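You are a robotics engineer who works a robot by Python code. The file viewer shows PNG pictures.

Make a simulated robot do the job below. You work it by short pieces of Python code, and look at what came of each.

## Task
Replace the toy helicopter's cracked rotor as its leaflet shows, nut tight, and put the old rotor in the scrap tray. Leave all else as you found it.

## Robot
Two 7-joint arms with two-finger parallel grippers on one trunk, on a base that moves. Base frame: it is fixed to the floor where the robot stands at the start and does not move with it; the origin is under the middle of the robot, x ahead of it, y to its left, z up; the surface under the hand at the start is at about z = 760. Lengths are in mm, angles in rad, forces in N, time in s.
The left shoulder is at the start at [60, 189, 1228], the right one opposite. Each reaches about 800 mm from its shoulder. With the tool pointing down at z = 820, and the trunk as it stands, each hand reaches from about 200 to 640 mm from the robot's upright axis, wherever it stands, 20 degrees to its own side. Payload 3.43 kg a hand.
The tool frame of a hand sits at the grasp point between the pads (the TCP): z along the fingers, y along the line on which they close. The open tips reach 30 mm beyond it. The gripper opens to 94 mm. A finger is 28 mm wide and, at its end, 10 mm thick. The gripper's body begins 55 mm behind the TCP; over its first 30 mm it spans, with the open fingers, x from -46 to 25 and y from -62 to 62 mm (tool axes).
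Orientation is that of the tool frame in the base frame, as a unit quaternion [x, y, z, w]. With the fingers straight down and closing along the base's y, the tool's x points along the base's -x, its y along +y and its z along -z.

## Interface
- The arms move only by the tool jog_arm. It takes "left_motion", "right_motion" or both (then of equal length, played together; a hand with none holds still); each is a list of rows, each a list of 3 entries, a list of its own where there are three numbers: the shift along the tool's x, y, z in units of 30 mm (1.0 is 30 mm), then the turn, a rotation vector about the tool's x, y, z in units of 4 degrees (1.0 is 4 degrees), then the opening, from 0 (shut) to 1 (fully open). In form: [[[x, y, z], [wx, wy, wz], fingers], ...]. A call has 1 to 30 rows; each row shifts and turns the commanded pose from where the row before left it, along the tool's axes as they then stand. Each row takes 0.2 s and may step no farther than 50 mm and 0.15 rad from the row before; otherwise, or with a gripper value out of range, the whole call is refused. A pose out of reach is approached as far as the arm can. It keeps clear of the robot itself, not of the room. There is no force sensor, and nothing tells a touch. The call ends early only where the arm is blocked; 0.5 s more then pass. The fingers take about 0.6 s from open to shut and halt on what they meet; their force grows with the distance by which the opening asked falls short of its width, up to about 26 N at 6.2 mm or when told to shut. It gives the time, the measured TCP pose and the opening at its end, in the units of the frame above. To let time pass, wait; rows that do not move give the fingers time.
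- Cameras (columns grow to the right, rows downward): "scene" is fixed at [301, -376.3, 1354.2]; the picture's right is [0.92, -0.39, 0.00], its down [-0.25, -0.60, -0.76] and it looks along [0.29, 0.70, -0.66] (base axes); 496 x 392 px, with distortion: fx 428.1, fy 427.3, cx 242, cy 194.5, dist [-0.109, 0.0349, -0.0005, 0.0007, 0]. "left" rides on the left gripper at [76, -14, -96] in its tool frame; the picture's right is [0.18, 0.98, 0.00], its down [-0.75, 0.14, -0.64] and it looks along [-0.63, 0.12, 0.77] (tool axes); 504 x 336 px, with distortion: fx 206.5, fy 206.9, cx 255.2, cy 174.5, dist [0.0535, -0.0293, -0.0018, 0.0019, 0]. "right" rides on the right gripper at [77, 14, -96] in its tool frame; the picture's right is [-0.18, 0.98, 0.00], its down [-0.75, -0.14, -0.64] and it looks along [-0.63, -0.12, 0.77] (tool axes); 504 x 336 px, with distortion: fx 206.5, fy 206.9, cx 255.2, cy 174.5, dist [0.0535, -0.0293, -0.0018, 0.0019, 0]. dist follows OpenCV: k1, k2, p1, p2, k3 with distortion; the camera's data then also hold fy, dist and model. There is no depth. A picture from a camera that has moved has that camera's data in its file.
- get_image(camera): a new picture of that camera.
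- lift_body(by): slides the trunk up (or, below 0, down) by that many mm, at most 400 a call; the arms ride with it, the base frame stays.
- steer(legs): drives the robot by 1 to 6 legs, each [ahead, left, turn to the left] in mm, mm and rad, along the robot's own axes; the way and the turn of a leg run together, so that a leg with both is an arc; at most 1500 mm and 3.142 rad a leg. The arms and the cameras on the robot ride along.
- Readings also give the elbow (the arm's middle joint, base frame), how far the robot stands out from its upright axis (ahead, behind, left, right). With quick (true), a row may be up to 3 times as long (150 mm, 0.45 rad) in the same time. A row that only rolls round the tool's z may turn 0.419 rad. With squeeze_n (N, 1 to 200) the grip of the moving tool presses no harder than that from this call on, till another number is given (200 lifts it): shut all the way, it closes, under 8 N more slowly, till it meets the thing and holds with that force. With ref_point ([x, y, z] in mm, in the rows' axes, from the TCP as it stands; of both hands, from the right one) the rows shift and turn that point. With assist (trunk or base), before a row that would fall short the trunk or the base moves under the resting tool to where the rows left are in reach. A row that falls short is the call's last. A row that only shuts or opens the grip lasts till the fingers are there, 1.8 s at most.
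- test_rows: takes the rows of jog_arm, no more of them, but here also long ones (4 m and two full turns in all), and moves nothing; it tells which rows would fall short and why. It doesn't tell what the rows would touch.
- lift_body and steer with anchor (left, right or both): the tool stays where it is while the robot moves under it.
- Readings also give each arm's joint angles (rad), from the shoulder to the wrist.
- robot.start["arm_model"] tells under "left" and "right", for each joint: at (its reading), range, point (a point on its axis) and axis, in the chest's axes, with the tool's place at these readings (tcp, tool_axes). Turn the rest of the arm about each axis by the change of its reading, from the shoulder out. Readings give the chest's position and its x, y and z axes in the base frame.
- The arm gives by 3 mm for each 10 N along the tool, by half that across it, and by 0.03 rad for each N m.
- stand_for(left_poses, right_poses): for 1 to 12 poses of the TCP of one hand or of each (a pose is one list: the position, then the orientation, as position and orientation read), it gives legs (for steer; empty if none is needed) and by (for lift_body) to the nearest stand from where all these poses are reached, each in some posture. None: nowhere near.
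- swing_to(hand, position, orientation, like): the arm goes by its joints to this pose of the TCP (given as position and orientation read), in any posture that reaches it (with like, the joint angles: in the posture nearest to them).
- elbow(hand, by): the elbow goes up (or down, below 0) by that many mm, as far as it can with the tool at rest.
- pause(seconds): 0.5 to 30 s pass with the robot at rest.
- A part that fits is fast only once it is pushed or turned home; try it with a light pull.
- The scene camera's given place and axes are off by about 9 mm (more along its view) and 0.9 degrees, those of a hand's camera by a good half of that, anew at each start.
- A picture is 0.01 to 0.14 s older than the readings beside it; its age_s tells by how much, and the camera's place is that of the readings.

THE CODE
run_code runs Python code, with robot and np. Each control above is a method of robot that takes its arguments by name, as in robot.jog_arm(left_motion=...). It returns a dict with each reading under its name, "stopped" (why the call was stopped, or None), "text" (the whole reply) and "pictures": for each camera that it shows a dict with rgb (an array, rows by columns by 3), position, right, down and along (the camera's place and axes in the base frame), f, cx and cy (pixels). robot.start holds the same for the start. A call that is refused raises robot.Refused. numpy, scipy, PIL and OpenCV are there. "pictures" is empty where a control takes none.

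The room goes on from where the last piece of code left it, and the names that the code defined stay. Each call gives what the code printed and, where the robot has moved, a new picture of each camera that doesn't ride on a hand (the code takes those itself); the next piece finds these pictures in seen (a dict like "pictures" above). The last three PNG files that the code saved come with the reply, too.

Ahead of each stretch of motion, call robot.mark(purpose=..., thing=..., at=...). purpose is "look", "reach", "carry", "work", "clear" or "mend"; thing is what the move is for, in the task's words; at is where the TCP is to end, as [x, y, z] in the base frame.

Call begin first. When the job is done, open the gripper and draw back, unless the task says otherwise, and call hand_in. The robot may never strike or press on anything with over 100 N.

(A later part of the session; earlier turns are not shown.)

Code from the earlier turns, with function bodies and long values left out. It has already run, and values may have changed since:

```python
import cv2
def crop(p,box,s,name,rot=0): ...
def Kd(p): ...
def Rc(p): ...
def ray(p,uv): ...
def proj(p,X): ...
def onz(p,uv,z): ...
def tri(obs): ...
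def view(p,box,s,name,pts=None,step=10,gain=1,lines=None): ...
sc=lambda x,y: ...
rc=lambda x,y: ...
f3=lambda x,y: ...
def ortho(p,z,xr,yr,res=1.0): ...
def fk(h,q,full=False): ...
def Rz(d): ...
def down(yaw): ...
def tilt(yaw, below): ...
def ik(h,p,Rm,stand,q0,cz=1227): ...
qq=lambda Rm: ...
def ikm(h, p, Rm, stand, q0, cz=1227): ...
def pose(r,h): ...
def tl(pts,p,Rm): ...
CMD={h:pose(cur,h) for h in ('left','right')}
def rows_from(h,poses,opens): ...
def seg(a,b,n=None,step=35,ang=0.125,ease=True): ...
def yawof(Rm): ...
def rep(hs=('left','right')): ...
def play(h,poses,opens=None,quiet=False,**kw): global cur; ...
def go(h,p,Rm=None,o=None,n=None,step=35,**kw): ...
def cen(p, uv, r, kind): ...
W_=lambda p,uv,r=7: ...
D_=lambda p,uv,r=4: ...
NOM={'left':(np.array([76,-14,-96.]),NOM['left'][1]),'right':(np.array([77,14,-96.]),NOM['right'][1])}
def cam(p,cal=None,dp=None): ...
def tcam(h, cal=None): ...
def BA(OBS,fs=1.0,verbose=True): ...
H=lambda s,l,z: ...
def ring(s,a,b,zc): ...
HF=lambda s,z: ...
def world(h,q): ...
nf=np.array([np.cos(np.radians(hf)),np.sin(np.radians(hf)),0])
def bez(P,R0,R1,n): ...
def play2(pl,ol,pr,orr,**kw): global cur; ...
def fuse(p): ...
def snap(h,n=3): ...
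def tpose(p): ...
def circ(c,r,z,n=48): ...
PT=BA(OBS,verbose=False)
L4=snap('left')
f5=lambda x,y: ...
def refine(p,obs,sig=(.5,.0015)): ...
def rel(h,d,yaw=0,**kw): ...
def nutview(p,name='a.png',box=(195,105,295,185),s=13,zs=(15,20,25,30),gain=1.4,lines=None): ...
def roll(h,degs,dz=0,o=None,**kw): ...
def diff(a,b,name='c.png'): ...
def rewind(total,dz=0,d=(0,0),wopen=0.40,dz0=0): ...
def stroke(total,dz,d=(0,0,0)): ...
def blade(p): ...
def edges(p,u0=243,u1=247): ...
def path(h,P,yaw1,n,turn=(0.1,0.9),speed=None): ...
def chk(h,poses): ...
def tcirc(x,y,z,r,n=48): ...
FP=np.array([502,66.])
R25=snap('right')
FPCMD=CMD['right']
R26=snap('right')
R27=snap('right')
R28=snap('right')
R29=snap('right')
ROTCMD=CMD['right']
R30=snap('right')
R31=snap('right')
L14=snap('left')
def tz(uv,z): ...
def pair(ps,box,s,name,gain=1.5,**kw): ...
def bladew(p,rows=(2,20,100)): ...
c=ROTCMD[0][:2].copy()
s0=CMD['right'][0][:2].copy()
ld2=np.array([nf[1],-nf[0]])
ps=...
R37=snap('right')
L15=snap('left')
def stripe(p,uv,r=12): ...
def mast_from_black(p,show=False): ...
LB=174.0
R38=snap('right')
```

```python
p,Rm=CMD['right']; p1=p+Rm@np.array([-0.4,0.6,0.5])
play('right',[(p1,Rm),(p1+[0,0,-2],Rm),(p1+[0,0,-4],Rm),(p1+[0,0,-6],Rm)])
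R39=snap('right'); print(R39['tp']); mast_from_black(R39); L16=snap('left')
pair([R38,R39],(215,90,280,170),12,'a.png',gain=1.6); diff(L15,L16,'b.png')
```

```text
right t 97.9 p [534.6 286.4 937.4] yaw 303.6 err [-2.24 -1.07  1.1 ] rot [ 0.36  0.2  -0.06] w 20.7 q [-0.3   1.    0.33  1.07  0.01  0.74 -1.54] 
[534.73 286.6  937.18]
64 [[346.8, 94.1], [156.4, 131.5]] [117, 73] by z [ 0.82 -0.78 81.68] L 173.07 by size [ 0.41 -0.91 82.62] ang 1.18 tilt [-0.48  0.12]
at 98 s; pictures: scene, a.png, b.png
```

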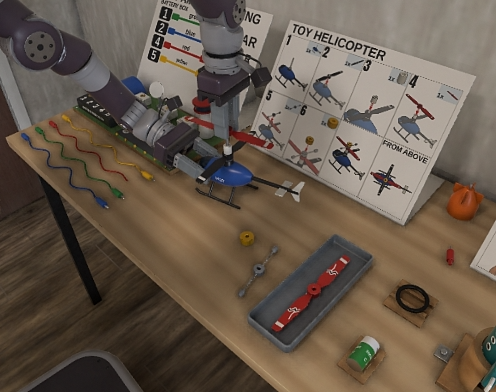

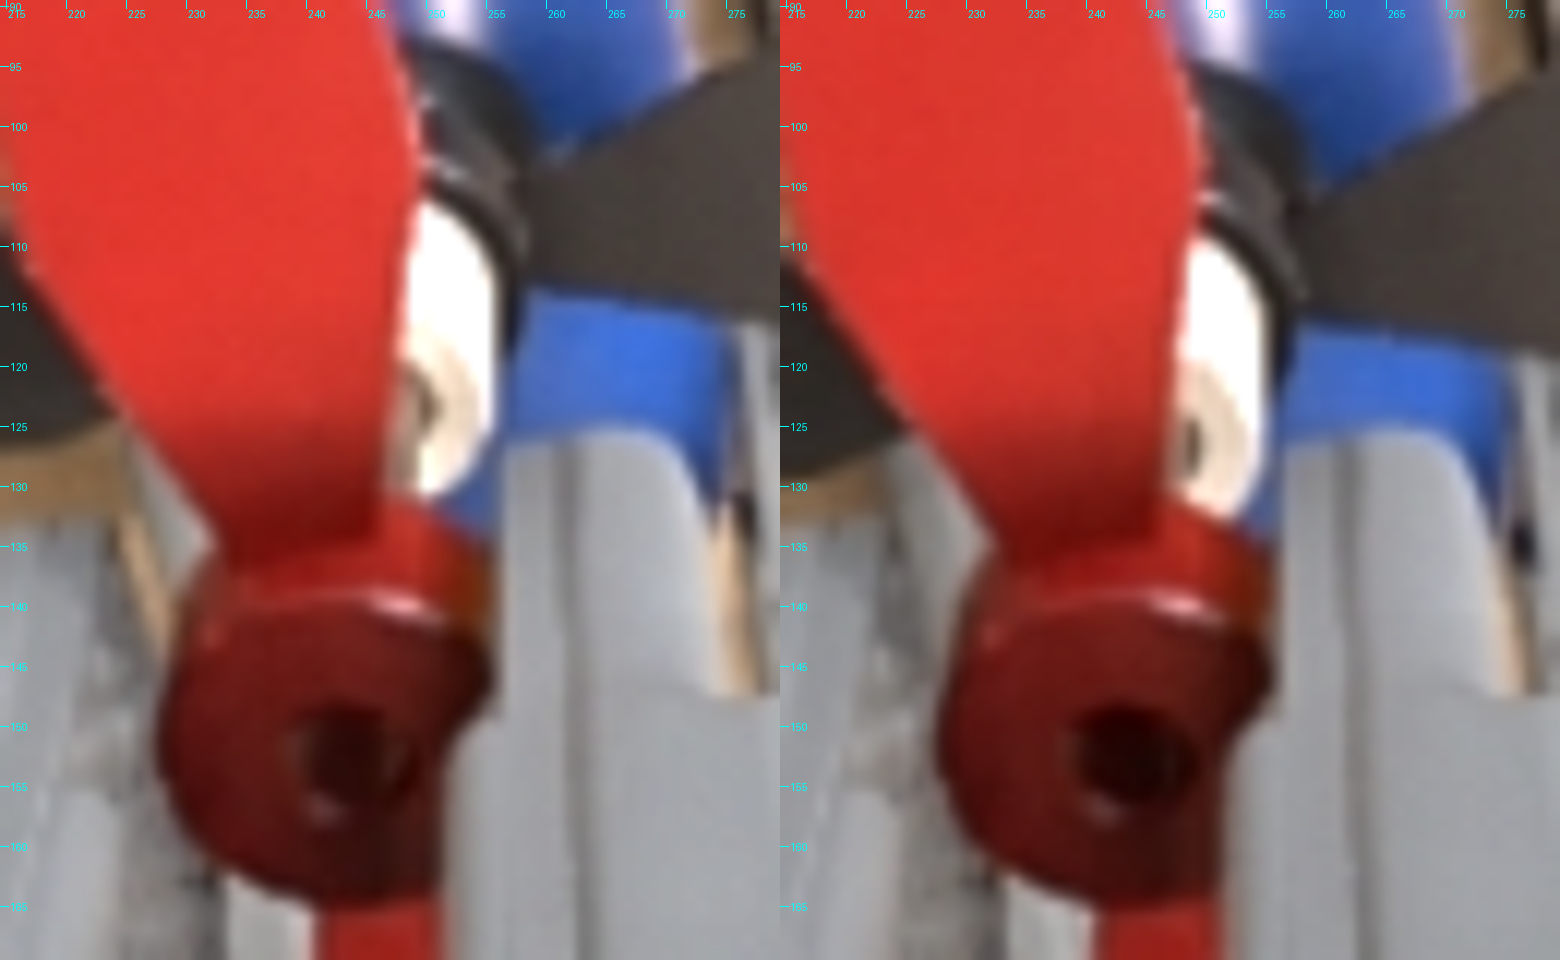

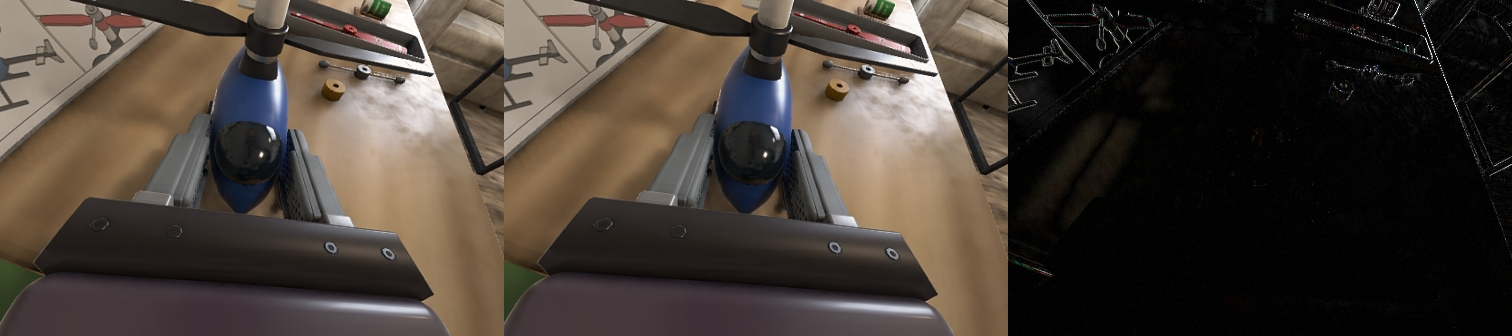

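```python
p,Rm=CMD['right']; p=p+Rm@np.array([0.3,0,0])
play('right',[(np.r_[p[:2],z],Rm) for z in (932,926,920,915,912,910,908.5)])
R40=snap('right'); print(R40['tp']); mast_from_black(R40); L17=snap('left'); print(blade(L17)-blade(L4))
pair([R29,R40],(215,100,280,180),12,'a.png',gain=1.6); diff(L4,L17,'b.png')
```

```text
right t 99.6 p [535.5 286.2 911.6] yaw 303.6 err [-1.51 -1.02  3.1 ] rot [ 0.36  0.2  -0.06] w 20.7 q [-0.3   1.08  0.33  1.02  0.01  0.72 -1.54] 
[535.31 286.14 911.23]
66 [[359.7, 106.2], [145.8, 146.4]] [145, 85] by z [ 0.87 -0.16 55.73] L 173.41 by size [ 0.61 -0.24 56.24] ang 1.24 tilt [-0.29  0.18]
[-7.35 -5.12]
at 100 s; pictures: scene, a.png, b.png
```

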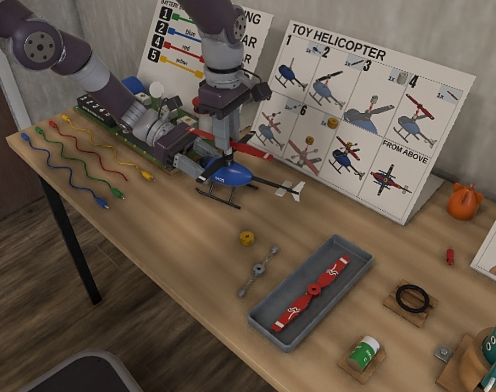

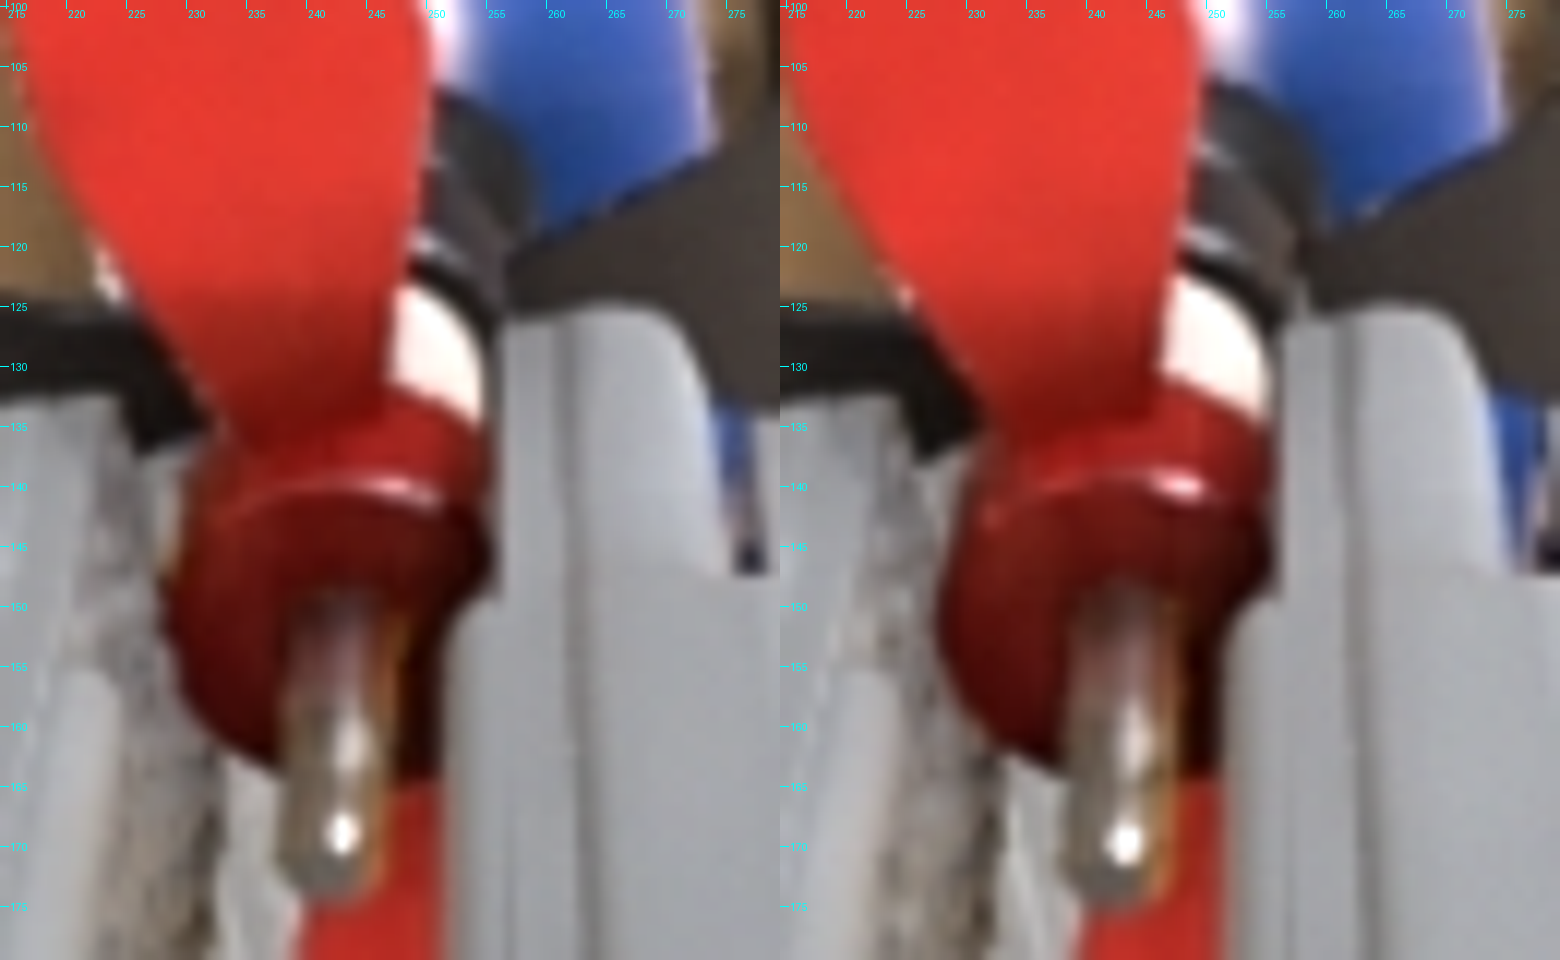

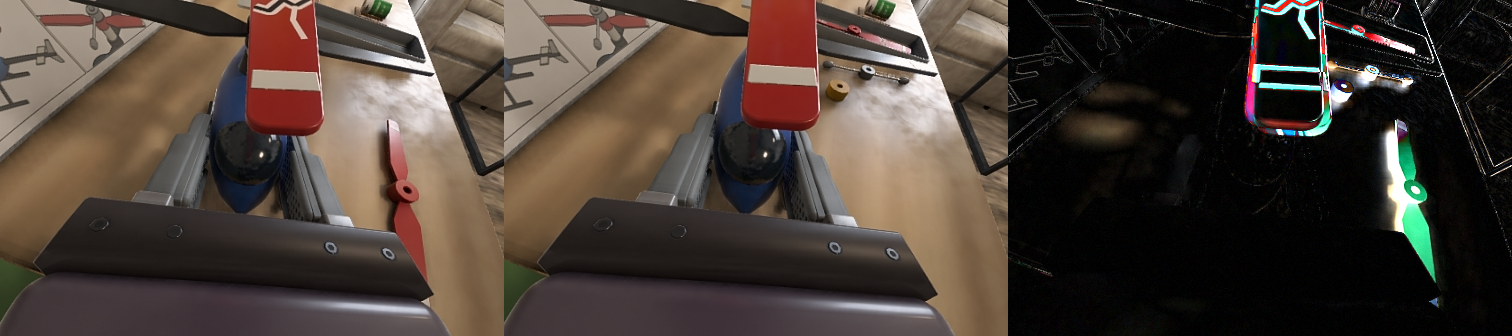

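```python
p,Rm=CMD['right']; Rn=Rz(1.2)@Rm
play('right',[(p+[0,0,-0.8],Rn),(p+[0,0,-2.0],Rn)])
R41=snap('right'); mast_from_black(R41); L18=snap('left'); print(blade(L18)-blade(L4))
play('right',[(p+[0,0,1.5],Rn),(p+[0,0,4.2],Rn)])
R42=snap('right'); mast_from_black(R42); L19=snap('left'); print(blade(L19)-blade(L4))
pair([R29,R41,R42],(222,110,266,180),12,'a.png',gain=1.6); diff(L17,L19,'b.png')
```

```text
right t 100.3 p [535.4 286.5 911.5] yaw 304.8 err [-1.61 -0.72  5.  ] rot [-0.15 -0.05 -0.08] w 20.7 q [-0.3   1.08  0.32  1.02 -0.    0.72 -1.56] 
68 [[359.5, 108.8], [144.7, 144.7]] [143, 85] by z [ 0.91 -0.04 55.35] L 173.04 by size [ 0.49 -0.16 56.18] ang 0.00 tilt [-0.1   0.18]
[ 1.62 -0.68]
right t 101.1 p [536.4 287.8 915.5] yaw 305.1 err [-0.61  0.58  2.8 ] rot [ 0.   -0.    0.18] w 20.7 q [-0.3   1.06  0.33  1.03 -0.    0.72 -1.55] 
70 [[357.3, 106.8], [146.6, 142.0]] [141, 83] by z [ 0.69 -0.12 59.8 ] L 173.40 by size [ 0.43 -0.2  60.34] ang -0.10 tilt [0.05 0.13]
[  8.66 -20.11]
at 101 s; pictures: scene, a.png, b.png
```

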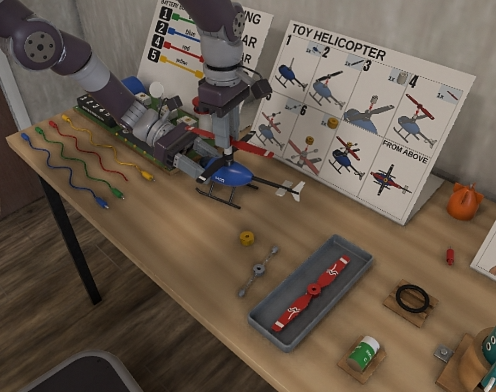

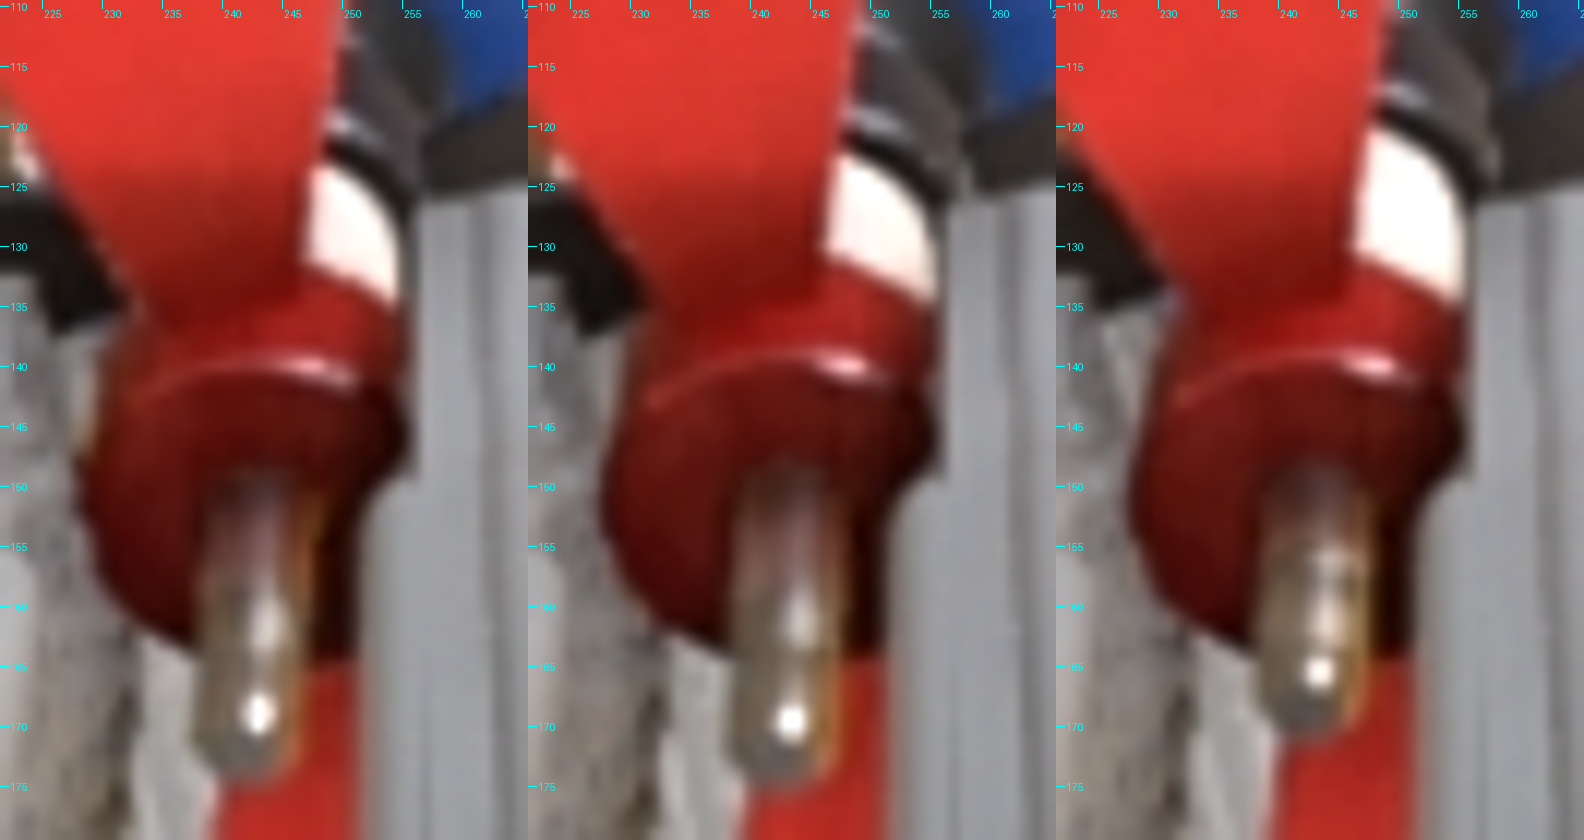

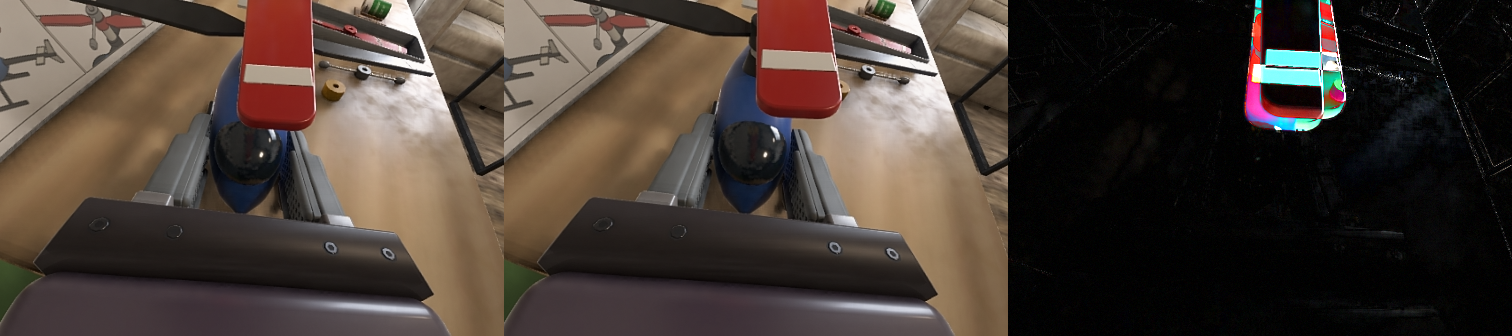

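```python
robot.mark(purpose='work',thing='new rotor',at=[535.4,286.2,911.4])
p,Rm=CMD['right']; CR=p[:2].copy()
play('right',[(np.r_[CR,z],Rm) for z in (917,924,931,937,941,942.5)])
R43=snap('right'); mast_from_black(R43)
```

```text
right t 102.6 p [537.1 286.3 945.9] yaw 305.0 err [ 0.09 -0.92  3.4 ] rot [ 0.   -0.    0.07] w 20.7 q [-0.3   0.99  0.32  1.07 -0.    0.75 -1.56] 
72 [[345.6, 94.0], [160.7, 126.6]] [107, 70] by z [-0.33  1.02 89.51] L 173.04 by size [-0.75  0.9  90.53] ang -0.05 tilt [-0.02  0.04]
at 103 s; pictures: scene
```

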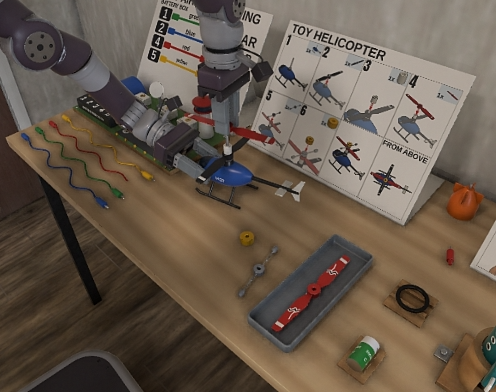

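```python
rel('right',[-0.5,1.0,1.2],n=2)
R44=snap('right'); m=mast_from_black(R44); e=m[:2]-np.array([0.2,-0.6]); print(e)
if np.linalg.norm(e)<1.0:
    p,Rm=CMD['right']; p=p+Rm@np.r_[e*0.4,0]
    play('right',[(p+[0,0,-dz],Rm) for dz in (1.5,3.5,6)])
    R45=snap('right'); mast_from_black(R45)
```

```text
right t 103.4 p [534.5 286.  945.3] yaw 305.0 err [-1.4  -1.06  4.  ] rot [ 0.   -0.    0.07] w 20.7 q [-0.3   0.99  0.33  1.07 -0.    0.75 -1.55] 
73 [[344.0, 93.9], [158.0, 126.6]] [108, 71] by z [ 0.38 -0.86 88.75] L 173.53 by size [ 0.17 -0.92 89.25] ang -0.09 tilt [0.06 0.09]
[-0.03 -0.32]
right t 104.3 p [535.1 286.3 937.4] yaw 305.1 err [-0.9  -0.84  2.1 ] rot [ 0.   -0.    0.18] w 20.7 q [-0.3   1.    0.33  1.07 -0.    0.74 -1.55] 
74 [[346.6, 96.2], [155.0, 129.5]] [115, 73] by z [ 1.02 -0.89 81.73] L 173.35 by size [ 0.73 -0.97 82.4 ] ang -0.12 tilt [0.   0.14]
at 104 s; pictures: scene
```

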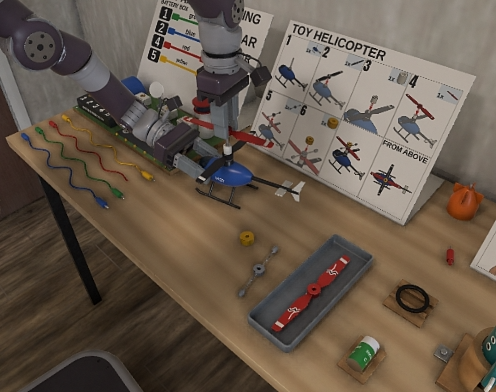

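```python
p,Rm=CMD['right']; p=p+Rm@np.array([0.3,-0.2,0]); CR=p[:2].copy()
play('right',[(np.r_[CR,z],Rm) for z in (930,923,916,911,907.5,904.5,902.5)])
R46=snap('right'); mast_from_black(R46); L20=snap('left'); print(blade(L20)-blade(L4))
play('right',[(np.r_[CR,z],Rm) for z in (906,908.5,909.8)])
R47=snap('right'); mast_from_black(R47); L21=snap('left'); print(blade(L21)-blade(L4))
pair([R29,R46,R47],(222,110,266,180),12,'a.png',gain=1.6); diff(L18,L21,'b.png')
```

```text
right t 105.9 p [533.8 286.9 911.3] yaw 305.1 err [-2.54 -0.11  8.8 ] rot [ 0.   -0.    0.18] w 20.7 q [-0.3   1.08  0.33  1.02 -0.    0.71 -1.56] 
75 [[358.9, 109.4], [143.9, 144.1]] [144, 86] by z [ 1.11 -0.39 55.17] L 172.92 by size [ 0.64 -0.53 56.11] ang -0.33 tilt [-0.03  0.02]
[5.16 1.32]
right t 106.7 p [534.7 286.8 912.7] yaw 305.0 err [-1.64 -0.21  2.9 ] rot [ 0.   -0.    0.07] w 20.7 q [-0.3   1.07  0.33  1.03 -0.01  0.71 -1.55] 
77 [[358.4, 109.1], [143.9, 143.8]] [142, 85] by z [ 0.77 -0.65 56.39] L 173.78 by size [ 0.67 -0.68 56.58] ang -0.31 tilt [-0.02  0.15]
[ 6.52 -0.76]
at 107 s; pictures: scene, a.png, b.png
```

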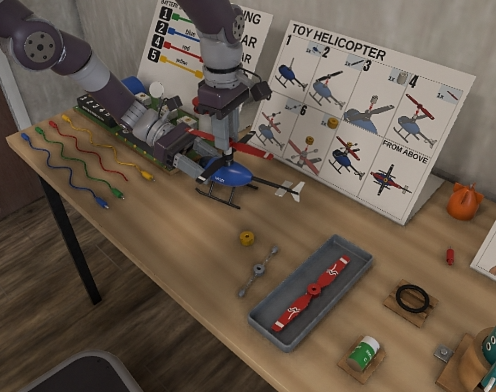

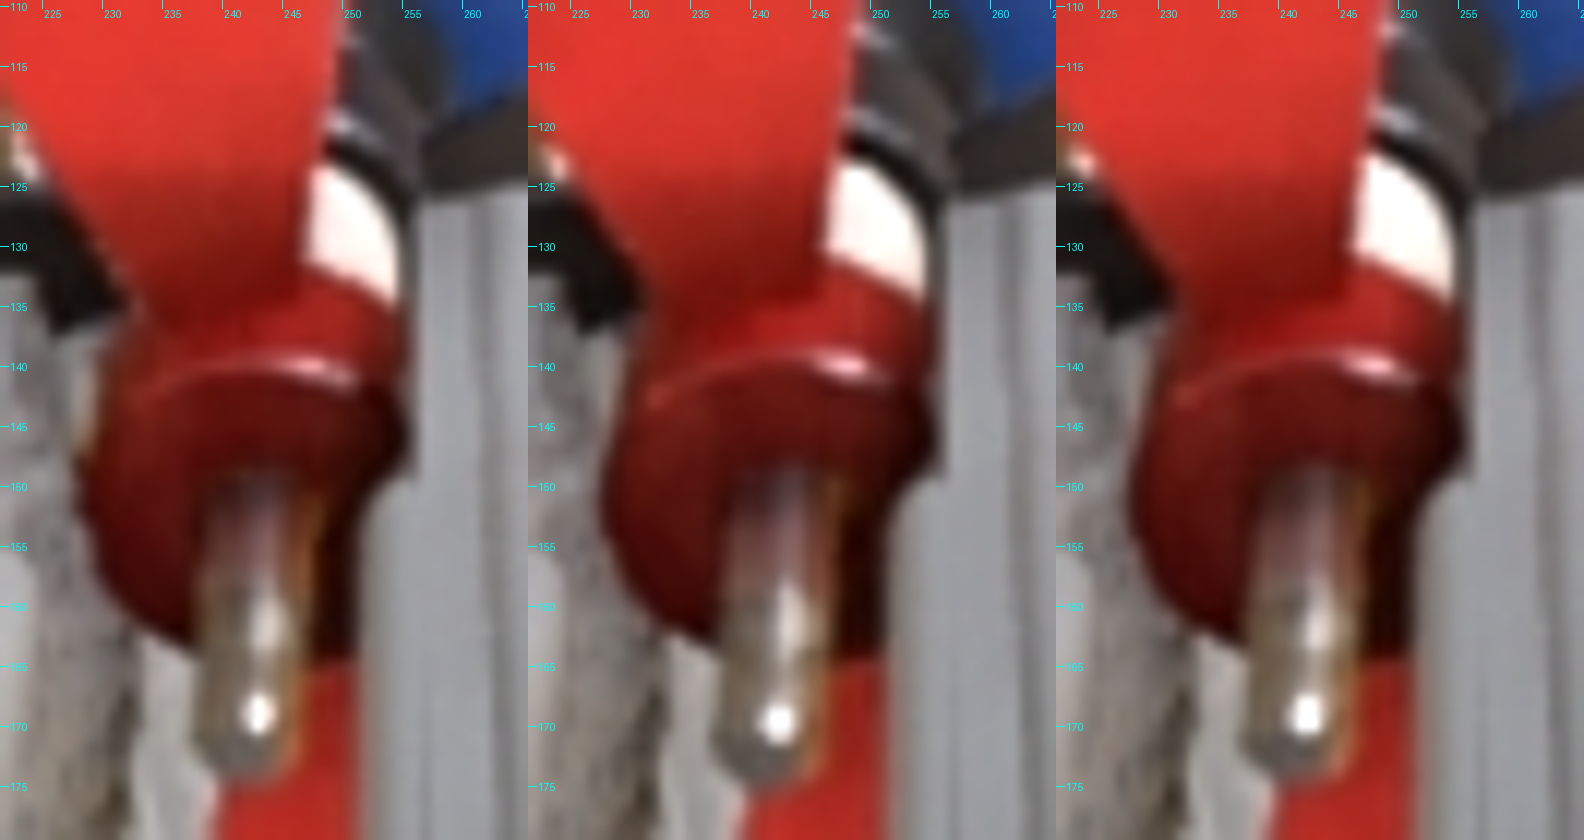

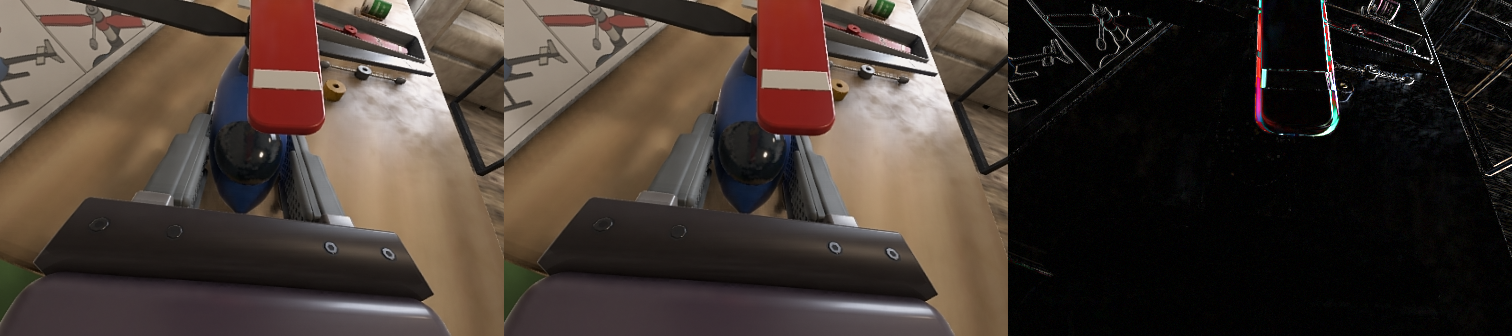

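```python
play('right',[(np.r_[CR,911.2],Rm)])
R48=snap('right'); mast_from_black(R48); L22=snap('left'); print(blade(L22)-blade(L4))
pair([R46,R47,R48],(222,110,266,180),12,'a.png',gain=1.6); diff(L21,L22,'b.png')
```

```text
right t 107.0 p [534.2 287.6 912.4] yaw 305.1 err [-2.14  0.59  1.2 ] rot [-0.05 -0.1   0.18] w 20.7 q [-0.3   1.07  0.33  1.03 -0.01  0.71 -1.55] 
79 [[358.1, 108.5], [144.2, 143.1]] [143, 84] by z [ 1.32 -0.52 56.41] L 172.85 by size [ 0.82 -0.67 57.42] ang -0.34 tilt [0.12 0.06]
[ 7.24 -3.68]
at 107 s; pictures: scene, a.png, b.png
```

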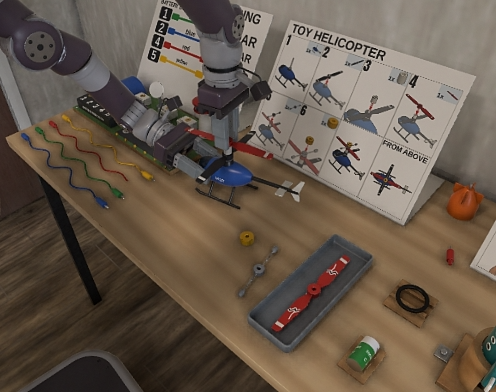

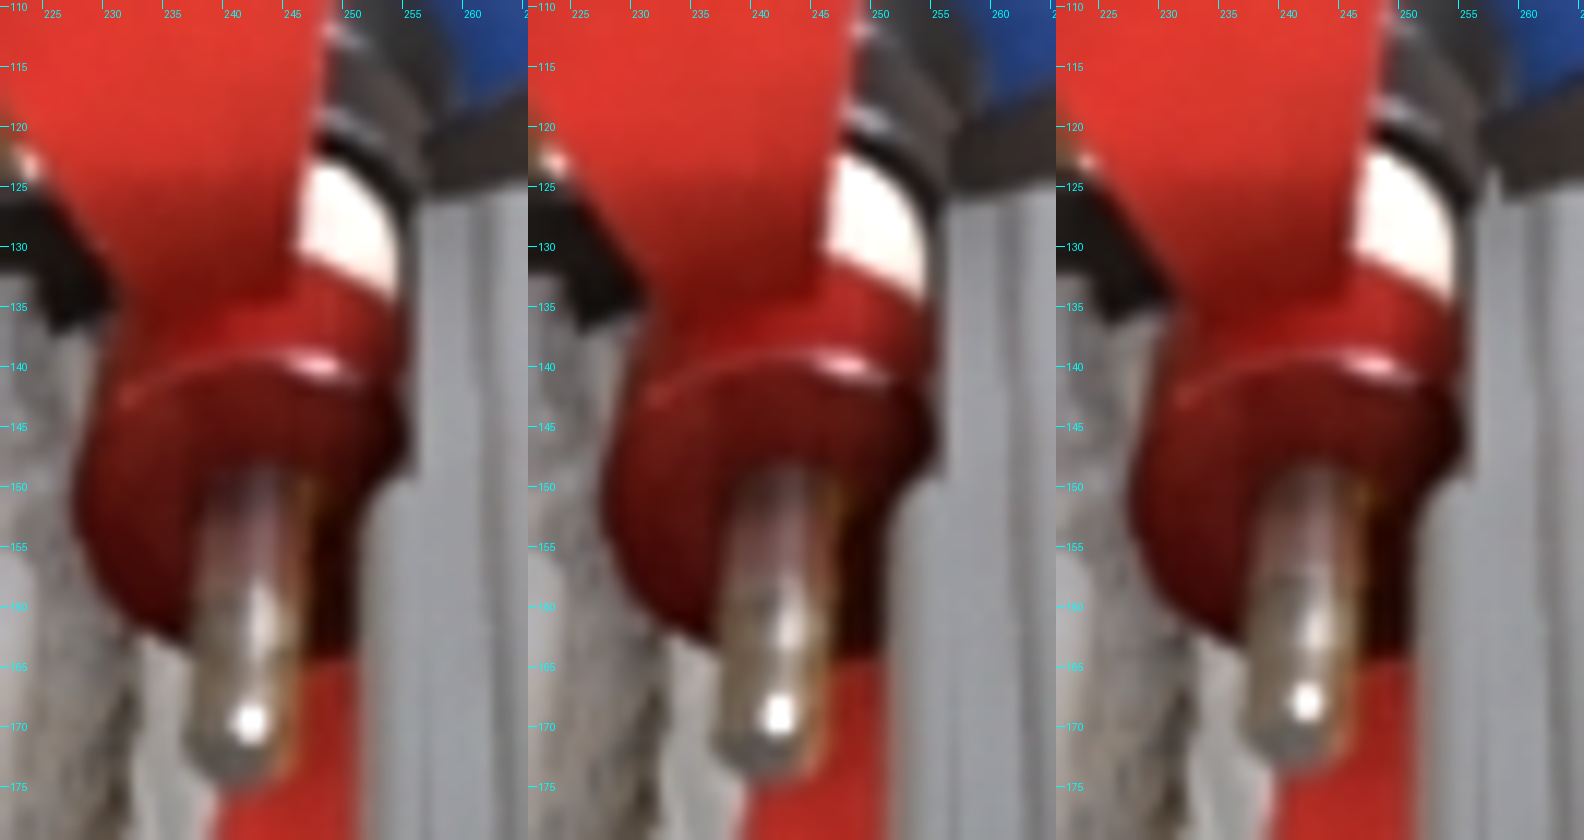

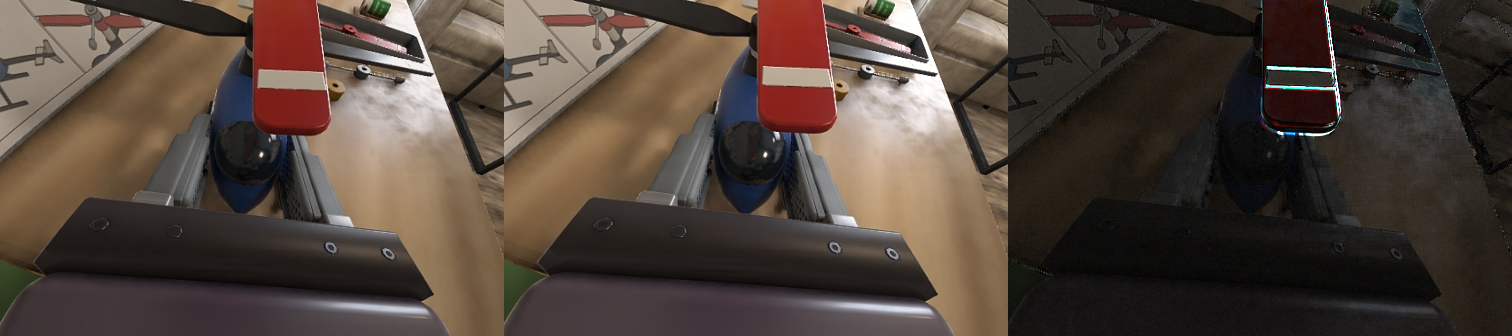

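```python
Rn=Rz(-0.5)@Rm
play('right',[(np.r_[CR,908.7],Rn),(np.r_[CR,908.2],Rn),(np.r_[CR,908.2],Rn)],[0,0,0.38])
R49=snap('right'); mast_from_black(R49); L23=snap('left'); print(blade(L23)-blade(L4))
robot.mark(purpose='reach',thing='flybar',at=[502,64.5,793])
ps=path('right',[np.r_[CR,975],np.r_[FP,950],np.r_[FP,808]],yawof(FPCMD[1])-yawof(CMD['right'][1]),17,turn=(0.2,0.9),speed=([.3,.5,.8],[.7,.45,.25])); chk('right',ps)
print([p.round(0).tolist() for p,_ in ps[:5]])
play('right',ps+[ps[-1]],0.38)
R50=snap('right'); z0=R50['tp'][2]-R26['tp'][2]+23.3; print(R50['tp'],z0)
nutview(R50,box=(195,90,295,170),zs=(30,35,40,45,50,55),lines=[tcirc(0,0,z0,9.7),tcirc(0,0,z0,3.6)])
view(R50,(0,0,504,336),3,'c.png',step=20); print(blade(snap('left'))-blade(L4))
```

```text
right t 108.1 p [536.1 286.8 911. ] yaw 304.7 err [-0.24 -0.21  2.8 ] rot [-0.21 -0.15  0.32] w 35.6 q [-0.3   1.07  0.33  1.02 -0.01  0.71 -1.54] 
81 [[359.2, 108.9], [143.5, 145.4]] [144, 84] by z [ 0.99 -0.68 54.66] L 173.42 by size [ 0.73 -0.76 55.16] ang 0.15 tilt [0.1  0.19]
[ 2.36 -0.37]
max step [29.47  7.49] 17
[[536.0, 287.0, 917.0], [536.0, 287.0, 932.0], [536.0, 286.0, 955.0], [533.0, 266.0, 972.0], [529.0, 237.0, 969.0]]
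right t 112.0 p [501.1  64.3 810.3] yaw 215.4 err [-0.9 -1.7  2.3] rot [-0.07  0.22  0.08] w 35.6 q [ 0.13  1.01  0.62  1.28  0.    0.23 -0.43] 
[501.71  64.8  809.26] 39.732901263007236
[ 1.48 -0.23]
at 112 s; pictures: scene, a.png, c.png
```

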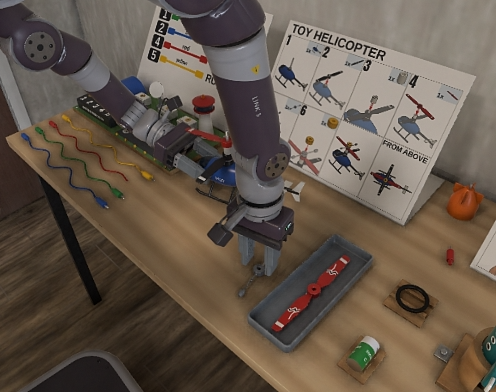

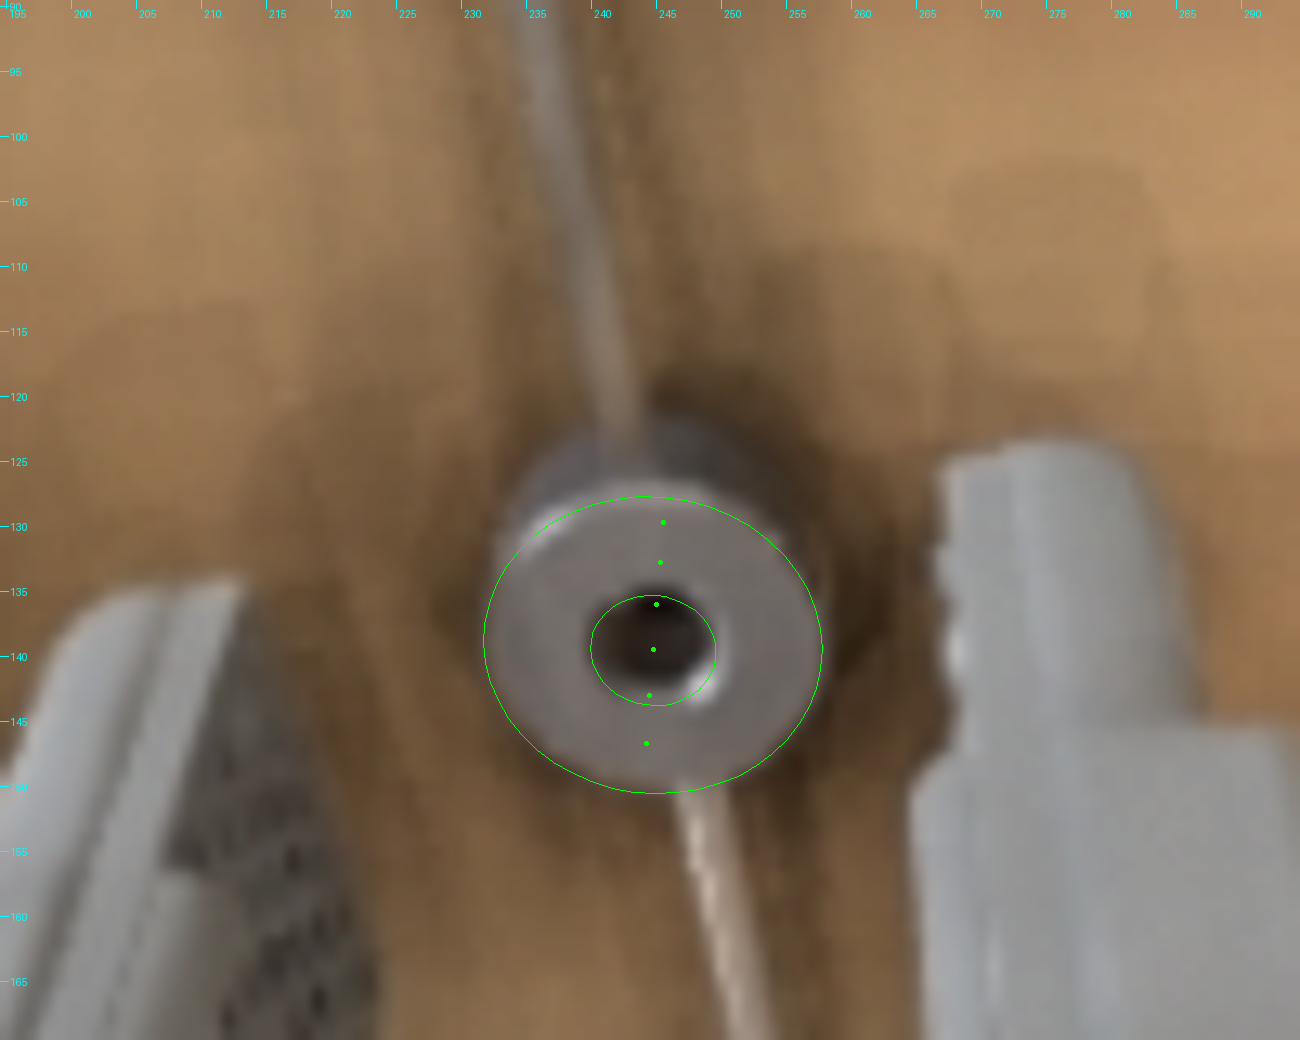

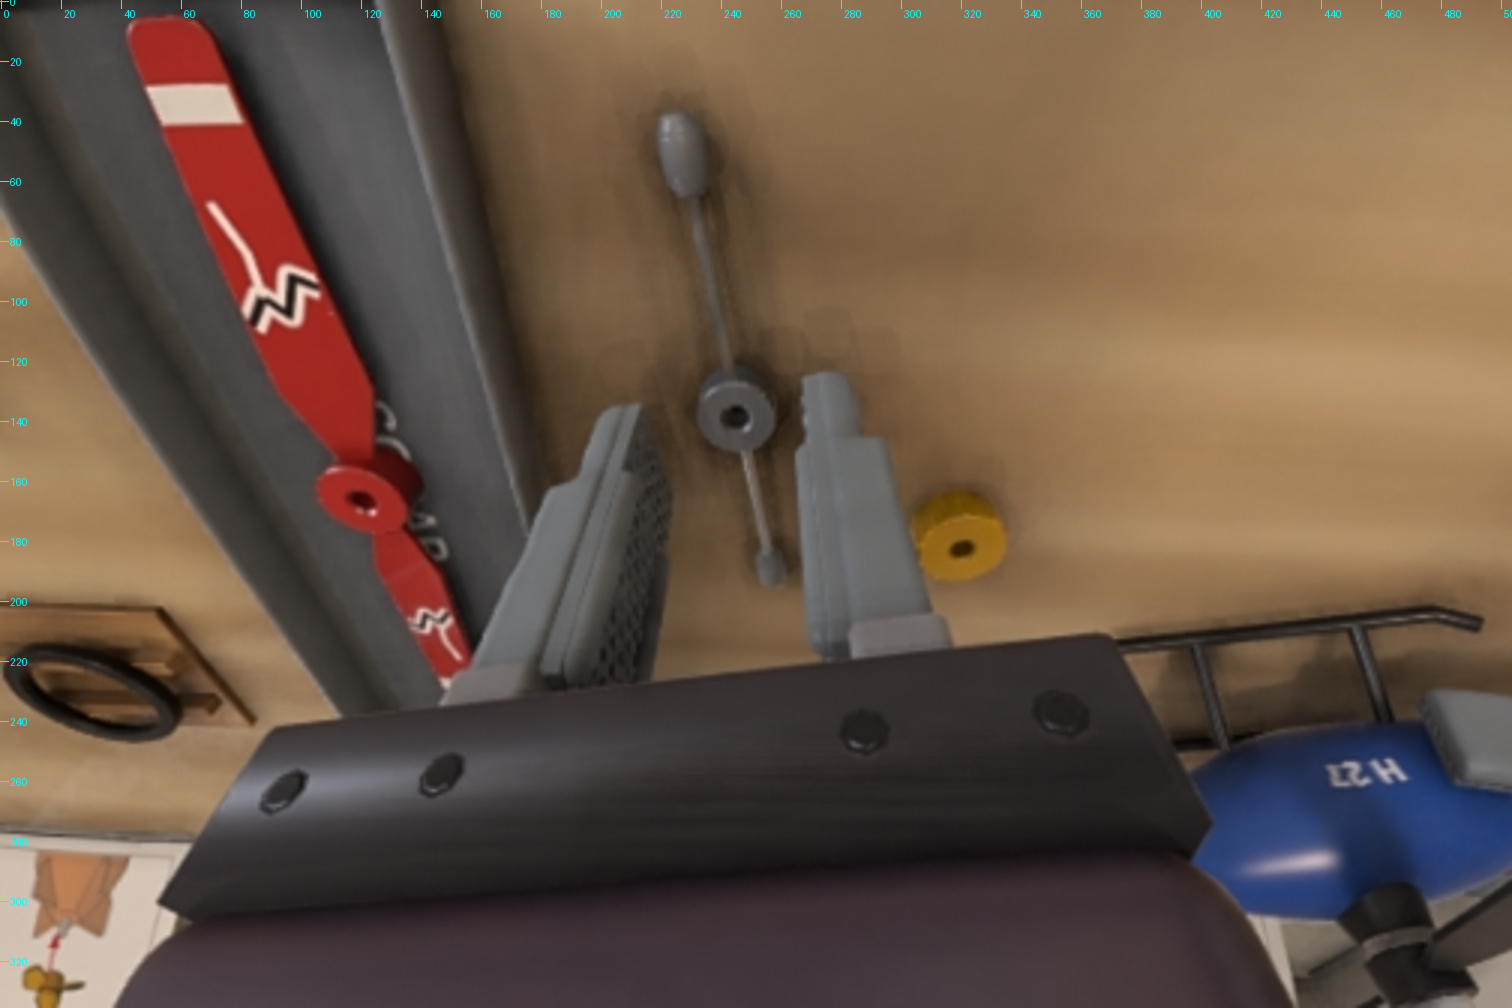

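```python
p,Rm=CMD['right']; tgt=(np.r_[(p+Rm@np.array([0.2,0.3,0]))[:2],789.8],Rm)
play('right',seg(CMD['right'],tgt,3)+[tgt]*2,[0.36,0.34,0.32,0.26,0.0])
R51=snap('right'); print(R51['tp'],R25['tp'])
pair([R25,R51],(215,110,270,175),14,'a.png',gain=2.5,lines=[tcirc(0,0,23,9.7),tcirc(0,0,23,3.6)])
pair([R25,R51],(200,30,250,90),14,'b.png',gain=1.6)
```

```text
right t 113.8 p [500.2  64.4 792.1] yaw 215.3 err [-1.46 -1.73  2.3 ] rot [ 0.14 -0.07 -0.02] w 18.8 q [ 0.13  1.06  0.62  1.25  0.01  0.21 -0.43] 
[500.31  65.68 791.61] [501.19  65.56 792.48]
at 114 s; pictures: scene, a.png, b.png
```

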